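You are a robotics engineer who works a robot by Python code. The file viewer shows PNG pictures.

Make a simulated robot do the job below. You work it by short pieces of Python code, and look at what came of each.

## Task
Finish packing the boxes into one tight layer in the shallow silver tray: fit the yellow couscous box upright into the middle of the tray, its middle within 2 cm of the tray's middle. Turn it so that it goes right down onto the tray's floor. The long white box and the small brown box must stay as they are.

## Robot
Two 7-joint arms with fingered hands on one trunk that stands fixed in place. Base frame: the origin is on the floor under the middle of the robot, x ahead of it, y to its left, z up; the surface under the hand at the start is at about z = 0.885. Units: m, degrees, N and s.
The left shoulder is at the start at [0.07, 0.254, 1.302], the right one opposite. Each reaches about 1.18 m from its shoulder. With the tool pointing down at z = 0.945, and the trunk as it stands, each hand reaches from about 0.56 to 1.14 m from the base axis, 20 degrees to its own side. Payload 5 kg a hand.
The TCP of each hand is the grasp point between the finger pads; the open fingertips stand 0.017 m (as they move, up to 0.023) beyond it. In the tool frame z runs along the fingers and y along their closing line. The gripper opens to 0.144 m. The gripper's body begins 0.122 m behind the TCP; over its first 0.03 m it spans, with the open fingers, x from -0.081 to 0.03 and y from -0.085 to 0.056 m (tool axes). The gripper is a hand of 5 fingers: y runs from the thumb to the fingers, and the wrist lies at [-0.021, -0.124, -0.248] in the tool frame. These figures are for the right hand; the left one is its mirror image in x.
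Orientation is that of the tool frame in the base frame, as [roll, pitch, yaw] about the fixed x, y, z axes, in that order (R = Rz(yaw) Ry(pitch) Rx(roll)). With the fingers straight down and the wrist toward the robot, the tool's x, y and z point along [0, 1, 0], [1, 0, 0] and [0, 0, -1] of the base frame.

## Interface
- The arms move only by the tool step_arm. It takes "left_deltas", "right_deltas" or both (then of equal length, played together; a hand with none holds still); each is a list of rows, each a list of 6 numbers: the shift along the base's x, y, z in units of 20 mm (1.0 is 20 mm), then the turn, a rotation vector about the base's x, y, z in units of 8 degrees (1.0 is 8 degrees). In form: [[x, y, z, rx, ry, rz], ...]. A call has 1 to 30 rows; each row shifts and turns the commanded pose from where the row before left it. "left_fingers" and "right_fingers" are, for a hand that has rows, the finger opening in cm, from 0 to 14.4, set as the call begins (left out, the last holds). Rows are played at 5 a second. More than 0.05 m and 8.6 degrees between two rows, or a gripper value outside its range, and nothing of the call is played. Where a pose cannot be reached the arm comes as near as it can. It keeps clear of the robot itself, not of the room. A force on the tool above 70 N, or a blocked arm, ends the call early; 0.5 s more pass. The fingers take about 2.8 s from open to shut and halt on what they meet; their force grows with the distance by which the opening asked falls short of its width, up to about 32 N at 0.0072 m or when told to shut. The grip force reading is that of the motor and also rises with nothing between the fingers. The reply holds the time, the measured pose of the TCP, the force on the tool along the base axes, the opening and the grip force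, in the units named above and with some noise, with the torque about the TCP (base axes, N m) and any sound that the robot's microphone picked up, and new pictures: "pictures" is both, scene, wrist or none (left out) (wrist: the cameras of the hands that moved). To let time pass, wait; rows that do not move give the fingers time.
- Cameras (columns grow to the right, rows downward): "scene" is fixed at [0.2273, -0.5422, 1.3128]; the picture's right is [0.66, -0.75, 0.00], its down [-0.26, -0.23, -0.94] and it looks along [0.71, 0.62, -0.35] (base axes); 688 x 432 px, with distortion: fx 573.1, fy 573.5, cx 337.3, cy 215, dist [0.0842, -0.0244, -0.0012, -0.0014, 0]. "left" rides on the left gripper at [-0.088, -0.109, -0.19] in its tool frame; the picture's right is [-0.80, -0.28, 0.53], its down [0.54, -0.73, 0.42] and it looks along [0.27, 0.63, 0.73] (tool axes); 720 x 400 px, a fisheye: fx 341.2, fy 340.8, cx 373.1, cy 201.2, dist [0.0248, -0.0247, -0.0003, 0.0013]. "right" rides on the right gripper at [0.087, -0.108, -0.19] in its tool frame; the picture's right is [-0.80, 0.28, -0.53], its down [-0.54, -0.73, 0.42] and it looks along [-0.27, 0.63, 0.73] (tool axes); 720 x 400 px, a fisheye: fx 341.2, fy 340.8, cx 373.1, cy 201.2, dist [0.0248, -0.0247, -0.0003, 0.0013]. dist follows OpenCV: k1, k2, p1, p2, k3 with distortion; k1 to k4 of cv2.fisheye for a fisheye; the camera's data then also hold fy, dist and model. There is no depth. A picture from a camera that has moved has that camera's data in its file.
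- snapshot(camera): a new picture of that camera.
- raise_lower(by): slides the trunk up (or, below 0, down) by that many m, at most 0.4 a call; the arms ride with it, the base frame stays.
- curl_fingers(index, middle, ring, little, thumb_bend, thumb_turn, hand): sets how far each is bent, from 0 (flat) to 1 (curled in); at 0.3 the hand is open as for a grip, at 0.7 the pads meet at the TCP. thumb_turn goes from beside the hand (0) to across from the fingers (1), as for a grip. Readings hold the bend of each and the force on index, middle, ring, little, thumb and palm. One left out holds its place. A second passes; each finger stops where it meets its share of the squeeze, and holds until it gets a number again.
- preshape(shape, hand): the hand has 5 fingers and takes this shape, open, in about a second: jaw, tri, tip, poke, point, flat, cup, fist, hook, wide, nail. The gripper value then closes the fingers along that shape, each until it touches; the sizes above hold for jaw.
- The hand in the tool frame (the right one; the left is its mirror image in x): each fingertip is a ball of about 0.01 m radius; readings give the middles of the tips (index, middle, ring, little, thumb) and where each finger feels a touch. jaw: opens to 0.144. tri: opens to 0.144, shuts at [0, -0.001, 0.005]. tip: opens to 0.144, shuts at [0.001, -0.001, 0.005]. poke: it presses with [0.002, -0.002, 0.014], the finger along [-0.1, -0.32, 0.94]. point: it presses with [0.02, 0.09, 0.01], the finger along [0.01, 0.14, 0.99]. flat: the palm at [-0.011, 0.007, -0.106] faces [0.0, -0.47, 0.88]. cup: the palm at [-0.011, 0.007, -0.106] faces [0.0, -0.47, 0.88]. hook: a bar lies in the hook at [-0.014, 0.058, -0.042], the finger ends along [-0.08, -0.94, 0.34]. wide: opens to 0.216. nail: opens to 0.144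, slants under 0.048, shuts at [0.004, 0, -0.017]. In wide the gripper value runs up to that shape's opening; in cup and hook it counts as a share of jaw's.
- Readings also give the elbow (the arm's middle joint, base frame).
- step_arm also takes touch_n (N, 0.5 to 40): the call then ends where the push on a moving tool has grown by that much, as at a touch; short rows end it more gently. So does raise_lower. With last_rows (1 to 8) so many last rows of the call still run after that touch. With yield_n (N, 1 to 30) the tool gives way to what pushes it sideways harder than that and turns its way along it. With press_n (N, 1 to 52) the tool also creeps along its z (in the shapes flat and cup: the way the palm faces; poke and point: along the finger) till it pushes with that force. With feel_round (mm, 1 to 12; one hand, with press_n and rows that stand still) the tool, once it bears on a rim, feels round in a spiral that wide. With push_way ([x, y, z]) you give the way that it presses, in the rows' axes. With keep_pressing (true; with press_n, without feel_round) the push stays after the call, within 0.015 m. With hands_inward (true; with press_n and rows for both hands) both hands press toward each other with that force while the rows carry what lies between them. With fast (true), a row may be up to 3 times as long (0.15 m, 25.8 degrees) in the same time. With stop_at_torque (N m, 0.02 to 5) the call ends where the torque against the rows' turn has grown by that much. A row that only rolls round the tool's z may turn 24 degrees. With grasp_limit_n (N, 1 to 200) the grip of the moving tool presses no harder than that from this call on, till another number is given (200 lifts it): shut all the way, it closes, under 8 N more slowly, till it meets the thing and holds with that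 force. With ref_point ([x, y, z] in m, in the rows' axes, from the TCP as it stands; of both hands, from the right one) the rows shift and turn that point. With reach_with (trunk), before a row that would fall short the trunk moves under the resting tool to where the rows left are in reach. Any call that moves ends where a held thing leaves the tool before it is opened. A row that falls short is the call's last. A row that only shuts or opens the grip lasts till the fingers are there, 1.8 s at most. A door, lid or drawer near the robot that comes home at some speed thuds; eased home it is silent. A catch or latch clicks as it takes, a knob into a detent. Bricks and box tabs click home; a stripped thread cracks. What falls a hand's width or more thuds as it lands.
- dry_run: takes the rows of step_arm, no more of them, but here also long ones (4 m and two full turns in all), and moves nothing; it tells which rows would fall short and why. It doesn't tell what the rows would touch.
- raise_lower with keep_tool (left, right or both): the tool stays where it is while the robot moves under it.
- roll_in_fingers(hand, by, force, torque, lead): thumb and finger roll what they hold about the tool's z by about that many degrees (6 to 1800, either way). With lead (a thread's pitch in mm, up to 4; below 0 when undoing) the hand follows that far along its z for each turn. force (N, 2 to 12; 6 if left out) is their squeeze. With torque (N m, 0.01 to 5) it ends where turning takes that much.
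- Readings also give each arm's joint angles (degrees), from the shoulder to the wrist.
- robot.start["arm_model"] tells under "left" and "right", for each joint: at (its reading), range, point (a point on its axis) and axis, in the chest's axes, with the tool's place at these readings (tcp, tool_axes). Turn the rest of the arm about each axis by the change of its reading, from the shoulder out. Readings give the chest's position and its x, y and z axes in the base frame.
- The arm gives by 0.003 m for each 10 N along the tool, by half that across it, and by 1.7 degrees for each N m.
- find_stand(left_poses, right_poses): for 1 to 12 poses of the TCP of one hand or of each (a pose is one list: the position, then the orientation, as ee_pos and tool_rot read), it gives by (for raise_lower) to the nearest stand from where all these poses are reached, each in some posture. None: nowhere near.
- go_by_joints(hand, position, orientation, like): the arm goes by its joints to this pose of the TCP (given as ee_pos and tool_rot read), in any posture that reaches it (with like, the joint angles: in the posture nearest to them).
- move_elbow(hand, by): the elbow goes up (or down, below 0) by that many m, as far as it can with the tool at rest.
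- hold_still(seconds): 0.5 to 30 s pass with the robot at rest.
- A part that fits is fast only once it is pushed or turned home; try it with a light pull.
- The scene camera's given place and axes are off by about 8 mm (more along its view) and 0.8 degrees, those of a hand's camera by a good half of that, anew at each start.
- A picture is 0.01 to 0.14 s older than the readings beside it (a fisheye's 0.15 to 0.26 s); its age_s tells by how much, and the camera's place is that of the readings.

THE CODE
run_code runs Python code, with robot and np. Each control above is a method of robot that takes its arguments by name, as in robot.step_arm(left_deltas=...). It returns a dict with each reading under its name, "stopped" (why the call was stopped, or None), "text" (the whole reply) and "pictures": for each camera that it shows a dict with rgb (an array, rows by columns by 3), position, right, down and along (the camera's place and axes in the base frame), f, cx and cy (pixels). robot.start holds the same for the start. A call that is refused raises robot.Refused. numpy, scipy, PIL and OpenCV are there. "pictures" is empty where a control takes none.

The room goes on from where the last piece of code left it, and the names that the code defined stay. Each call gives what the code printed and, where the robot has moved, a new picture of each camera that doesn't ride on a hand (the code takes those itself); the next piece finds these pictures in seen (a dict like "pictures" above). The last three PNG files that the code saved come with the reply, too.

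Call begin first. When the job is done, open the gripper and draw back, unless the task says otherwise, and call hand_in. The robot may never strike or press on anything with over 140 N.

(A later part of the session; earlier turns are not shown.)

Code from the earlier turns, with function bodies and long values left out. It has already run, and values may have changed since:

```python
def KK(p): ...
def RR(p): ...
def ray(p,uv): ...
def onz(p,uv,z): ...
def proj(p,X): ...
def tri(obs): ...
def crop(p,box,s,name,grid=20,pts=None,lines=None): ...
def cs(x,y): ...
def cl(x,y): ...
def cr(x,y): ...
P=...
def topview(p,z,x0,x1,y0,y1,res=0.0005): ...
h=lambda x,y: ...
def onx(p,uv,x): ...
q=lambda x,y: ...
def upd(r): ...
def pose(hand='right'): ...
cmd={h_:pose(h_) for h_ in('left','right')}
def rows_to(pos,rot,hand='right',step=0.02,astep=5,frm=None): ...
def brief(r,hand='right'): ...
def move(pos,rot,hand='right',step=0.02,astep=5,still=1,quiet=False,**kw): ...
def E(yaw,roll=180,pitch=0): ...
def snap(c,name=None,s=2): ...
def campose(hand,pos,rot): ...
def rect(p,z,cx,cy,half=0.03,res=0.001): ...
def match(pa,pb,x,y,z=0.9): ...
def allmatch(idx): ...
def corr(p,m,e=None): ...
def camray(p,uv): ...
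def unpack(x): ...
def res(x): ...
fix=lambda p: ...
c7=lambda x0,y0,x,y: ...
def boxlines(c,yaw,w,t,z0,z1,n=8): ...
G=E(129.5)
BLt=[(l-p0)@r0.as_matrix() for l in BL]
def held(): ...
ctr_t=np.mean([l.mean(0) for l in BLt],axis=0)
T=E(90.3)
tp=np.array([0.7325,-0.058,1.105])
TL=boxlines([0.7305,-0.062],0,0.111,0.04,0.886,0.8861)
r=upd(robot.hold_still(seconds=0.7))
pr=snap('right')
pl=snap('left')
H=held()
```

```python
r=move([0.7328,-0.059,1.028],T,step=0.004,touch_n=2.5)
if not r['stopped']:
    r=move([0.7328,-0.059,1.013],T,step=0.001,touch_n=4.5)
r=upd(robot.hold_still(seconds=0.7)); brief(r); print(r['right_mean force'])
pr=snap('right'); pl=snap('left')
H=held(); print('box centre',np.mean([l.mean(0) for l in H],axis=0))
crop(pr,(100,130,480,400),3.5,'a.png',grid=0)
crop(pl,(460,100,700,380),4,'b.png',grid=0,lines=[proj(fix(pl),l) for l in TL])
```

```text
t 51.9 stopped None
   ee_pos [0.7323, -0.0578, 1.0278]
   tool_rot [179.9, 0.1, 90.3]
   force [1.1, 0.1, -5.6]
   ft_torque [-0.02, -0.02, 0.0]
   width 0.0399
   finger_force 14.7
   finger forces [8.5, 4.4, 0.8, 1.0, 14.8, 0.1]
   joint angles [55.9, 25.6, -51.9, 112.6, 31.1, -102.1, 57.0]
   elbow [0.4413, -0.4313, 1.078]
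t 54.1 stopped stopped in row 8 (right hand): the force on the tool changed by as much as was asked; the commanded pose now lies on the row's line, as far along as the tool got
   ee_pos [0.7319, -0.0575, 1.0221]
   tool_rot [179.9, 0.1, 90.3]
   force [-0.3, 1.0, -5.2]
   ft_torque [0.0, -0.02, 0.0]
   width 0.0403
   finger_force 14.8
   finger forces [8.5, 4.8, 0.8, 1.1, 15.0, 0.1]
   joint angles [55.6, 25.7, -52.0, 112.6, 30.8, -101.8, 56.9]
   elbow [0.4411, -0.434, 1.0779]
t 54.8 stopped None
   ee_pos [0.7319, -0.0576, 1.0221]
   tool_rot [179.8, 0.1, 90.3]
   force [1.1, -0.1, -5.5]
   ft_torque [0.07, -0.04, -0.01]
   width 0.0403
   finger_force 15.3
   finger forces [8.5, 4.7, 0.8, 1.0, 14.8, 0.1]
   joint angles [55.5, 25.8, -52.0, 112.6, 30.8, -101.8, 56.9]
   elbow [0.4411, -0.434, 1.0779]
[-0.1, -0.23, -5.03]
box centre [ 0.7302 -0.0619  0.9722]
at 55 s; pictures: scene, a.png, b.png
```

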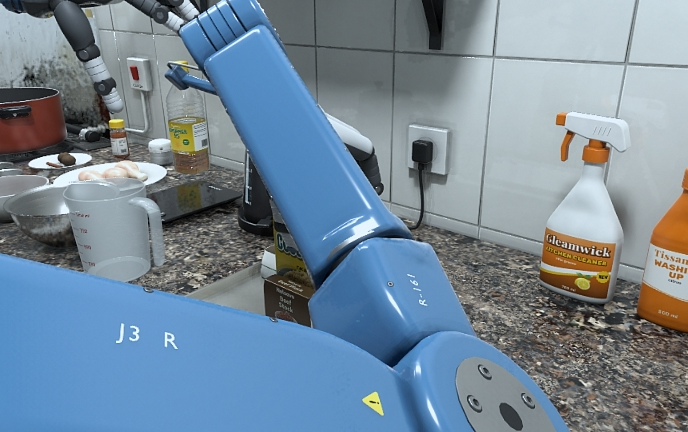

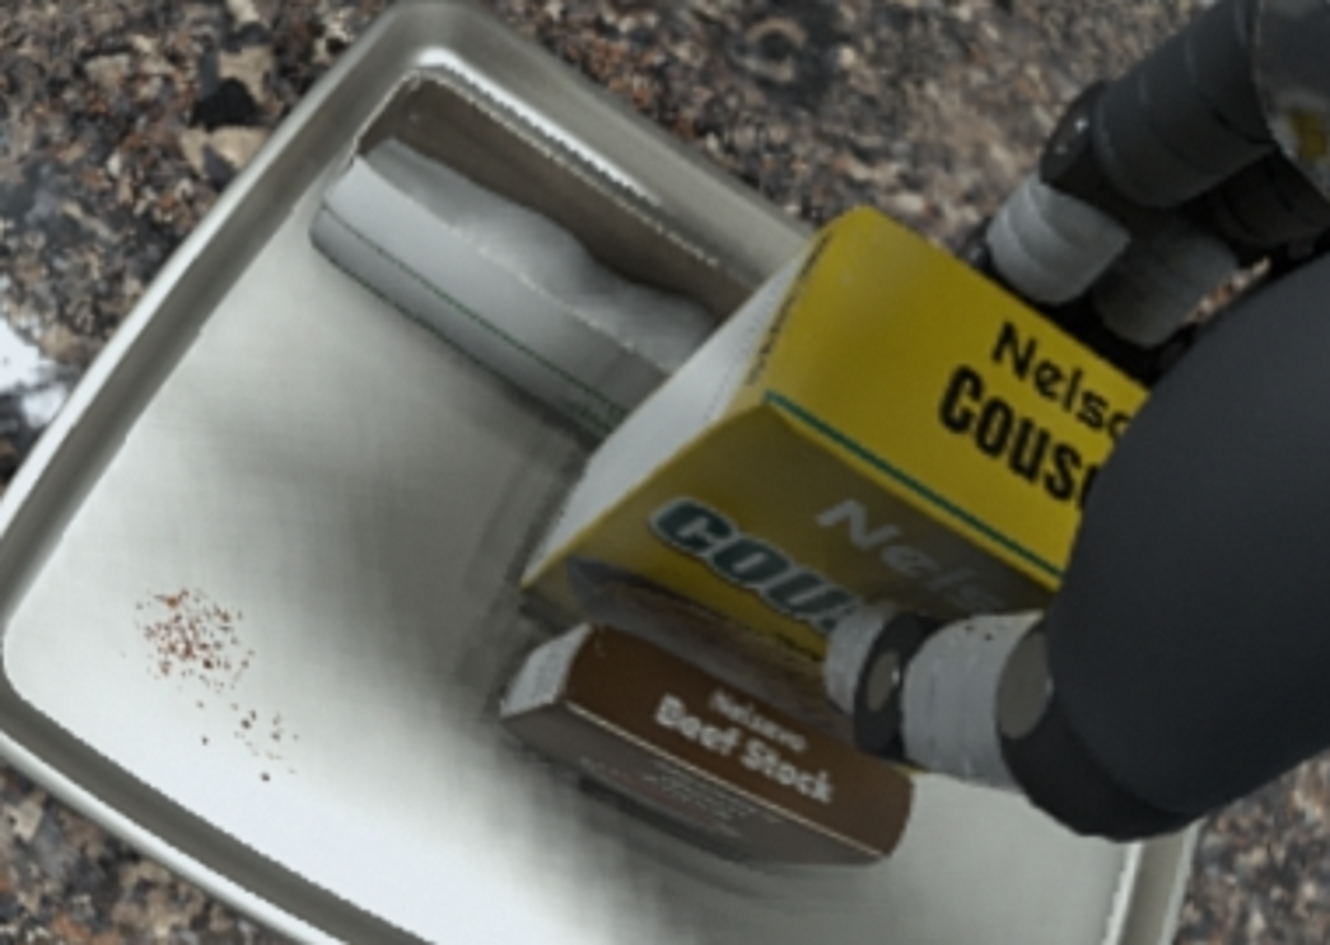

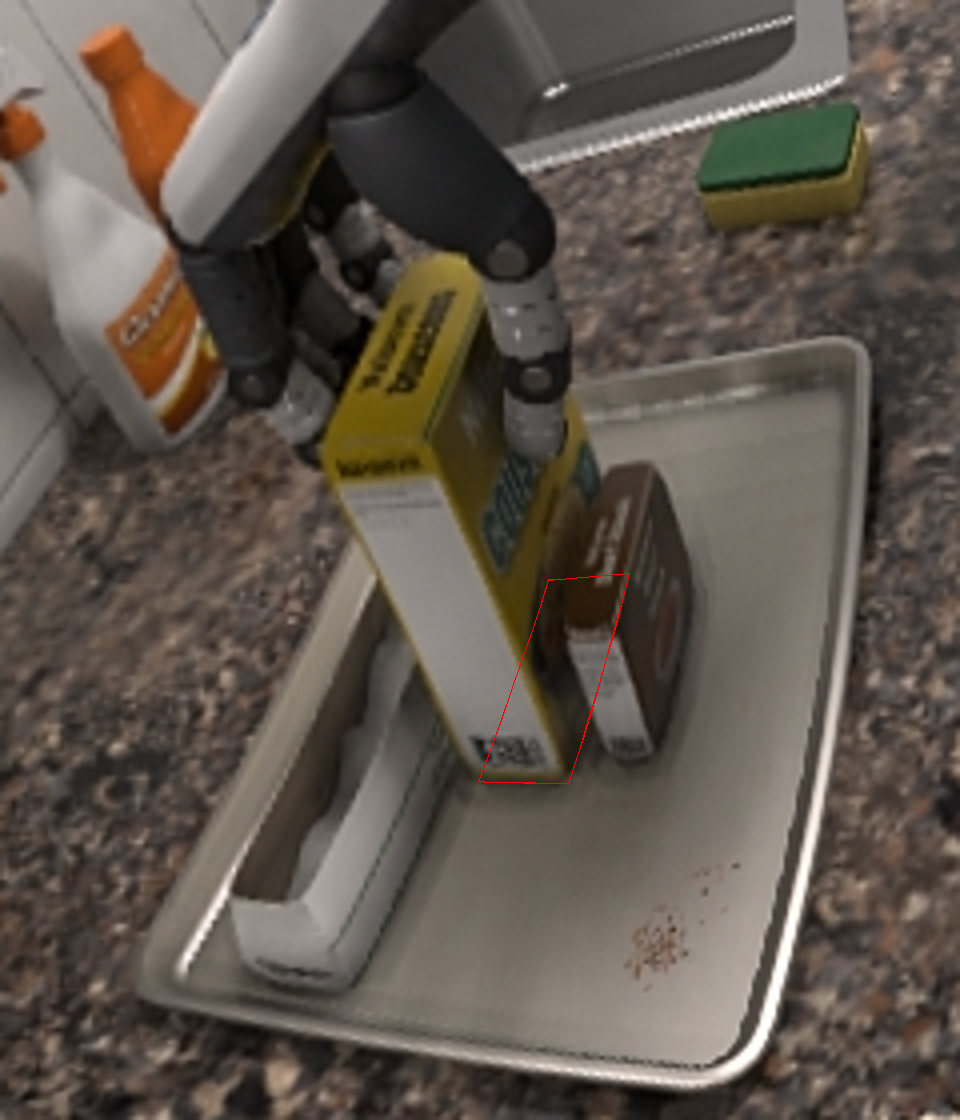

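```python
for i in range(4):
    r=upd(robot.step_arm(right_deltas=[[0,0,-0.05,0,0,0],[0]*6]))
    r=upd(robot.hold_still(seconds=0.6)); print(r['right_ee_pos'],r['right_tool_rot'],r['right_mean force'],r['right_ft_torque'])
    if r['right_mean force'][2]>-1.0: break
```

```text
[0.7316, -0.0571, 1.0221] [179.8, 0.1, 90.3] [0.78, -1.1, -2.22] [-0.02, -0.01, 0.09]
[0.7314, -0.0573, 1.022] [179.9, 0.2, 90.3] [0.74, 0.03, 0.24] [-0.03, 0.0, 0.05]
at 57 s; pictures: scene
```

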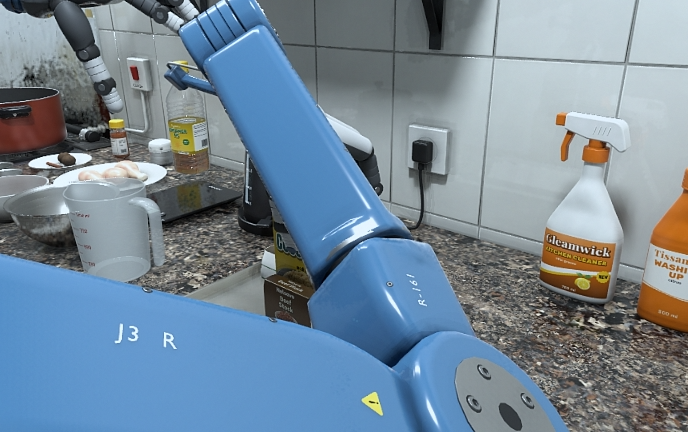

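```python
r=upd(robot.step_arm(right_deltas=[[0]*6]*4,right_fingers=5.0)); brief(r)
r=upd(robot.step_arm(right_deltas=[[0]*6]*5,right_fingers=9.0)); brief(r)
pr=snap('right'); pl=snap('left')
crop(pr,(100,130,480,400),3.5,'a.png',grid=0)
crop(pl,(460,100,700,380),4,'b.png',grid=0,lines=[proj(fix(pl),l) for l in TL])
```

```text
t 60.1 stopped None
   ee_pos [0.7317, -0.0581, 1.0224]
   tool_rot [-180.0, 0.1, 90.3]
   force [0.7, -0.3, -1.3]
   ft_torque [0.03, 0.03, -0.02]
   width 0.0486
   finger_force 0.1
   finger forces [0.0, 0.0, 0.0, 0.1, 0.0, 0.1]
   joint angles [55.4, 25.8, -52.0, 112.8, 30.8, -101.8, 56.9]
   elbow [0.4375, -0.4339, 1.0746]
t 62.1 stopped None
   ee_pos [0.7317, -0.0581, 1.0224]
   tool_rot [-180.0, 0.1, 90.3]
   force [-0.2, -0.3, -0.1]
   ft_torque [-0.02, -0.01, -0.01]
   width 0.0908
   finger_force 0.1
   finger forces [0.0, 0.1, 0.0, 0.1, 0.1, 0.1]
   joint angles [55.5, 25.8, -52.0, 112.8, 30.8, -101.8, 56.9]
   elbow [0.4375, -0.4339, 1.0746]
at 62 s; pictures: scene, a.png, b.png
```

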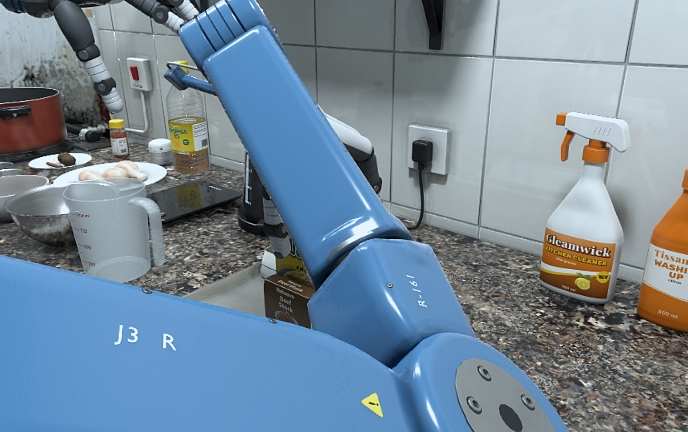

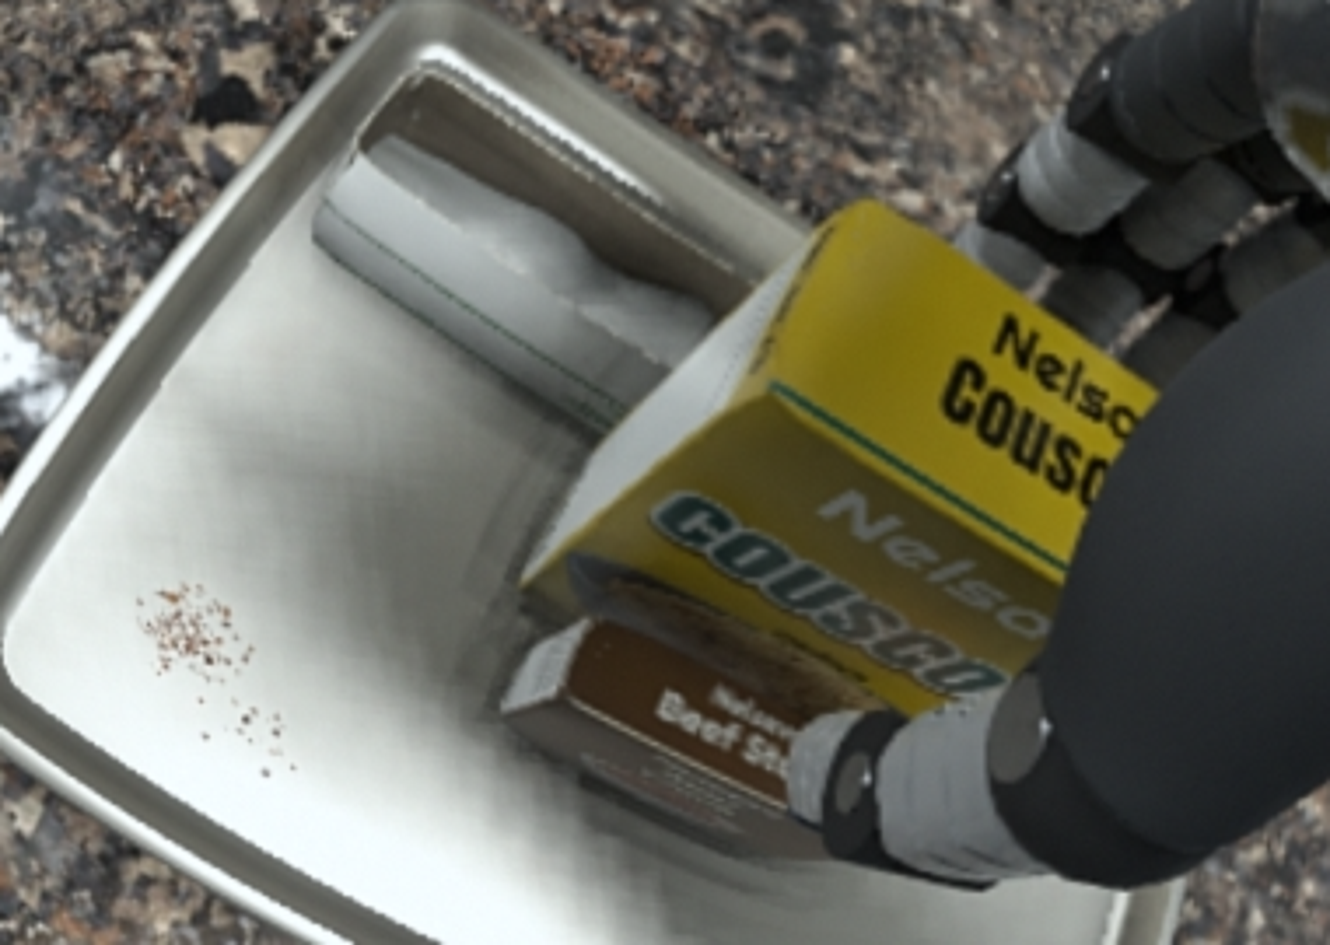

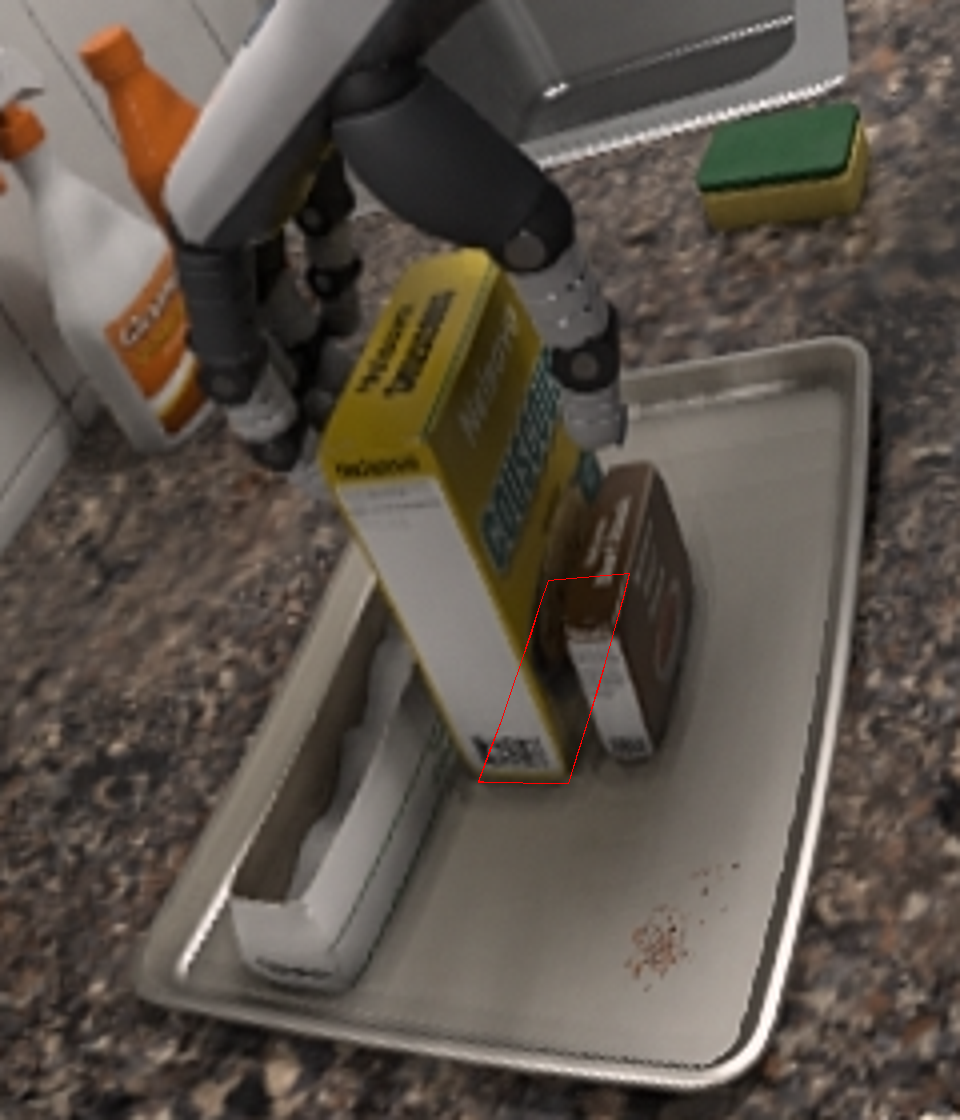

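```python
cmd['right']=pose()
c=cmd['right'][0]
r=move([c[0],c[1],1.13],T,step=0.01,touch_n=4)
if not r['stopped']:
    r=move([0.76,-0.20,1.14],E(90),step=0.015)
    robot.hold_still(seconds=0.5); pr1=snap('right')
    r=move([0.738,-0.368,1.1435],E(90),step=0.015,right_fingers=14.4)
    r=upd(robot.hold_still(seconds=1.5)); pr2=snap('right'); pl=snap('left'); ps=snap('scene')
    FL=boxlines([0.730,-0.062],0,0.111,0.04,0.887,1.056)
    topview(fix(pr1),1.056,0.62,0.84,-0.2,0.08,res=0.0003).save('a.png')
    crop(ps,(150,130,500,430),3.5,'b.png',grid=0,lines=[proj(fix(ps),l) for l in FL],pts=[o[0][1] for k,o in P.items() if k[:5] in('white','brown')])
    crop(pr1,(0,100,360,400),3.5,'c.png',grid=0,lines=[proj(fix(pr1),l) for l in FL])
```

```text
t 66.9 stopped None
   ee_pos [0.7327, -0.0591, 1.1281]
   tool_rot [-180.0, 0.2, 90.3]
   force [0.5, 0.2, 0.1]
   ft_torque [0.05, 0.02, 0.01]
   width 0.0908
   finger_force 0.0
   finger forces [0.0, 0.0, 0.0, 0.0, 0.0, 0.0]
   joint angles [67.0, 25.6, -51.9, 111.9, 40.6, -107.4, 59.0]
   elbow [0.4769, -0.4323, 1.1572]
t 69.5 stopped None
   ee_pos [0.7609, -0.2, 1.1393]
   tool_rot [-180.0, -0.1, 89.9]
   force [0.1, 0.2, 0.4]
   ft_torque [-0.02, -0.03, -0.02]
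   width 0.0911
   finger_force 0.1
   finger forces [0.0, 0.0, 0.0, 0.0, 0.0, 0.1]
   joint angles [67.1, 40.7, -48.4, 111.3, 49.1, -98.8, 50.9]
   elbow [0.4252, -0.5397, 1.1793]
t 73.6 stopped None
   ee_pos [0.7387, -0.3671, 1.1419]
   tool_rot [-180.0, -0.1, 89.9]
   force [-0.6, -0.3, -0.2]
   ft_torque [0.0, 0.01, 0.02]
   width 0.1389
   finger_force 0.1
   finger forces [0.0, 0.1, 0.0, 0.0, 0.1, 0.1]
   joint angles [60.2, 58.3, -40.0, 112.1, 58.2, -89.6, 39.4]
   elbow [0.315, -0.6404, 1.1985]
at 75 s; pictures: scene, a.png, b.png, c.png
```

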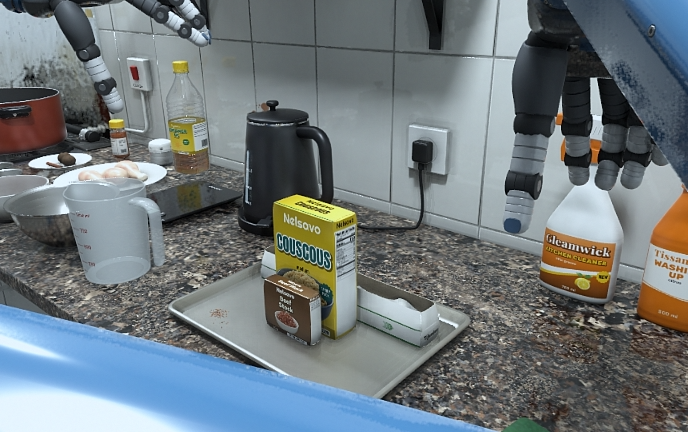

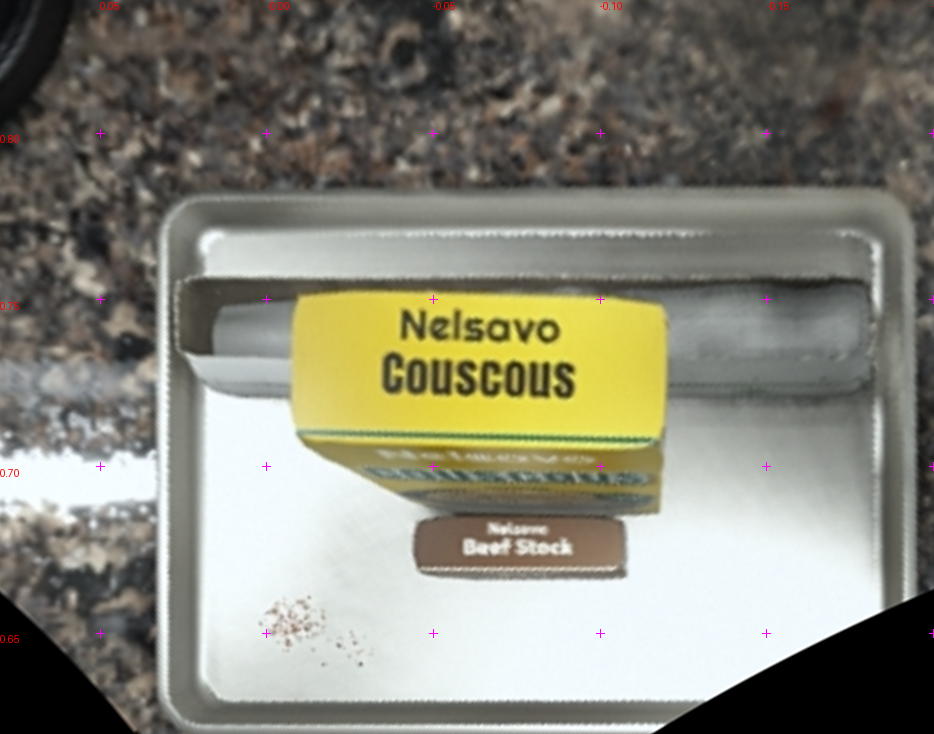

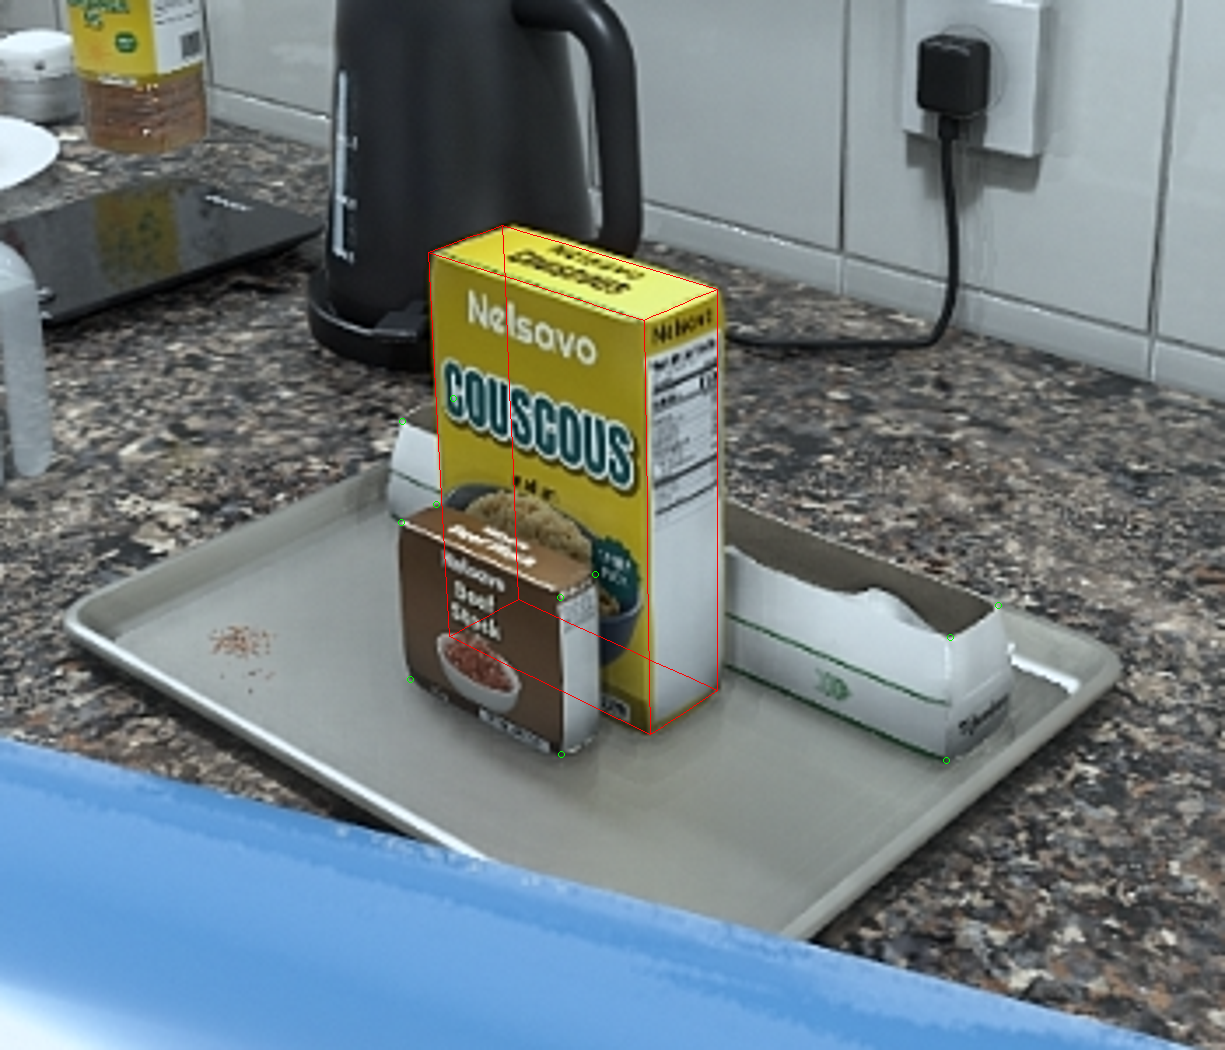

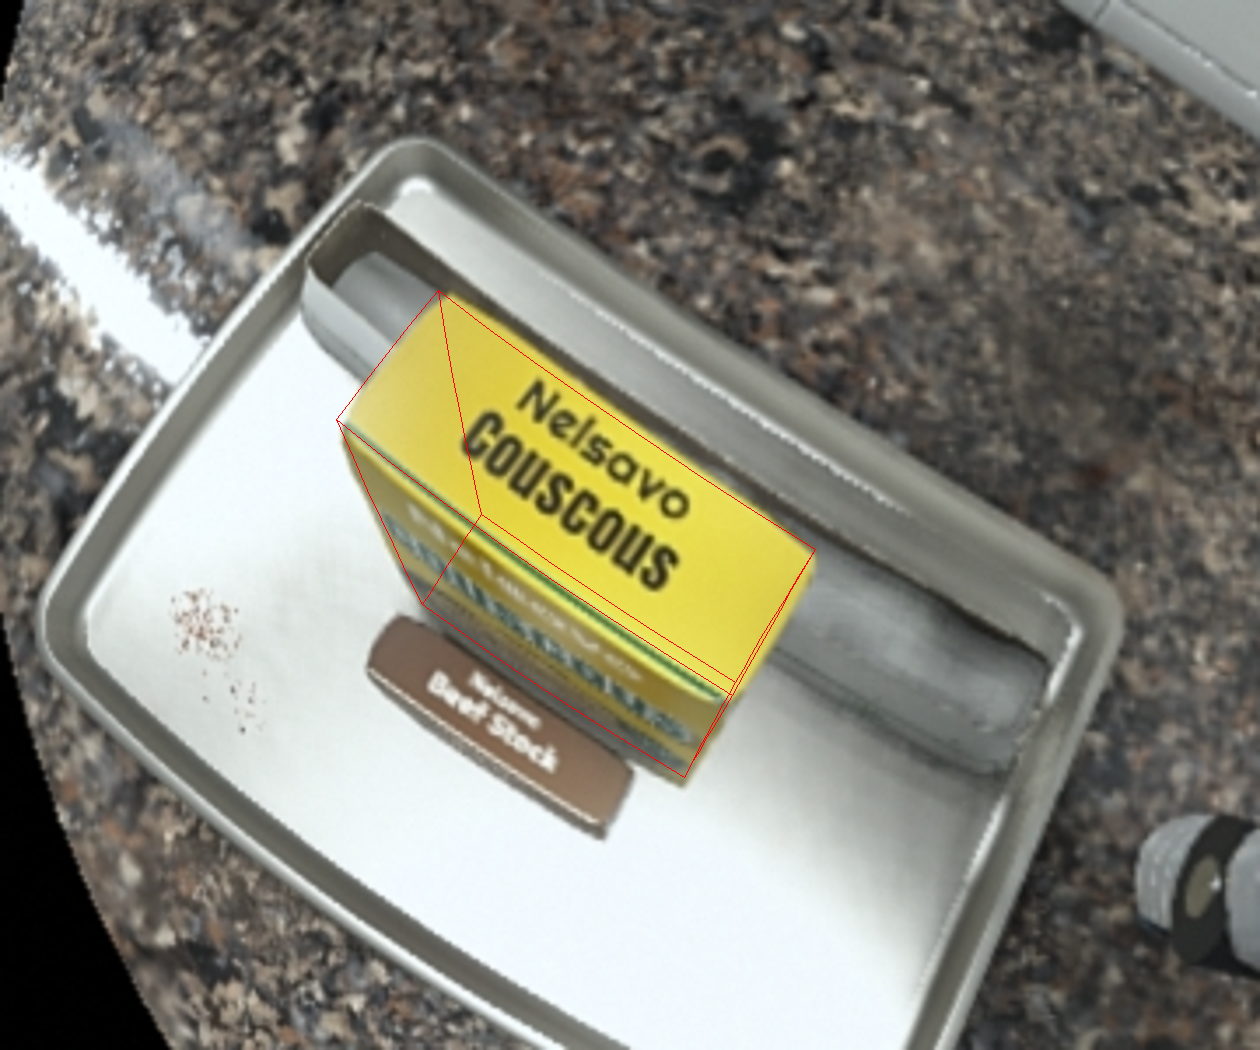

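Request:
hand_in()

```text
Handed in.
```

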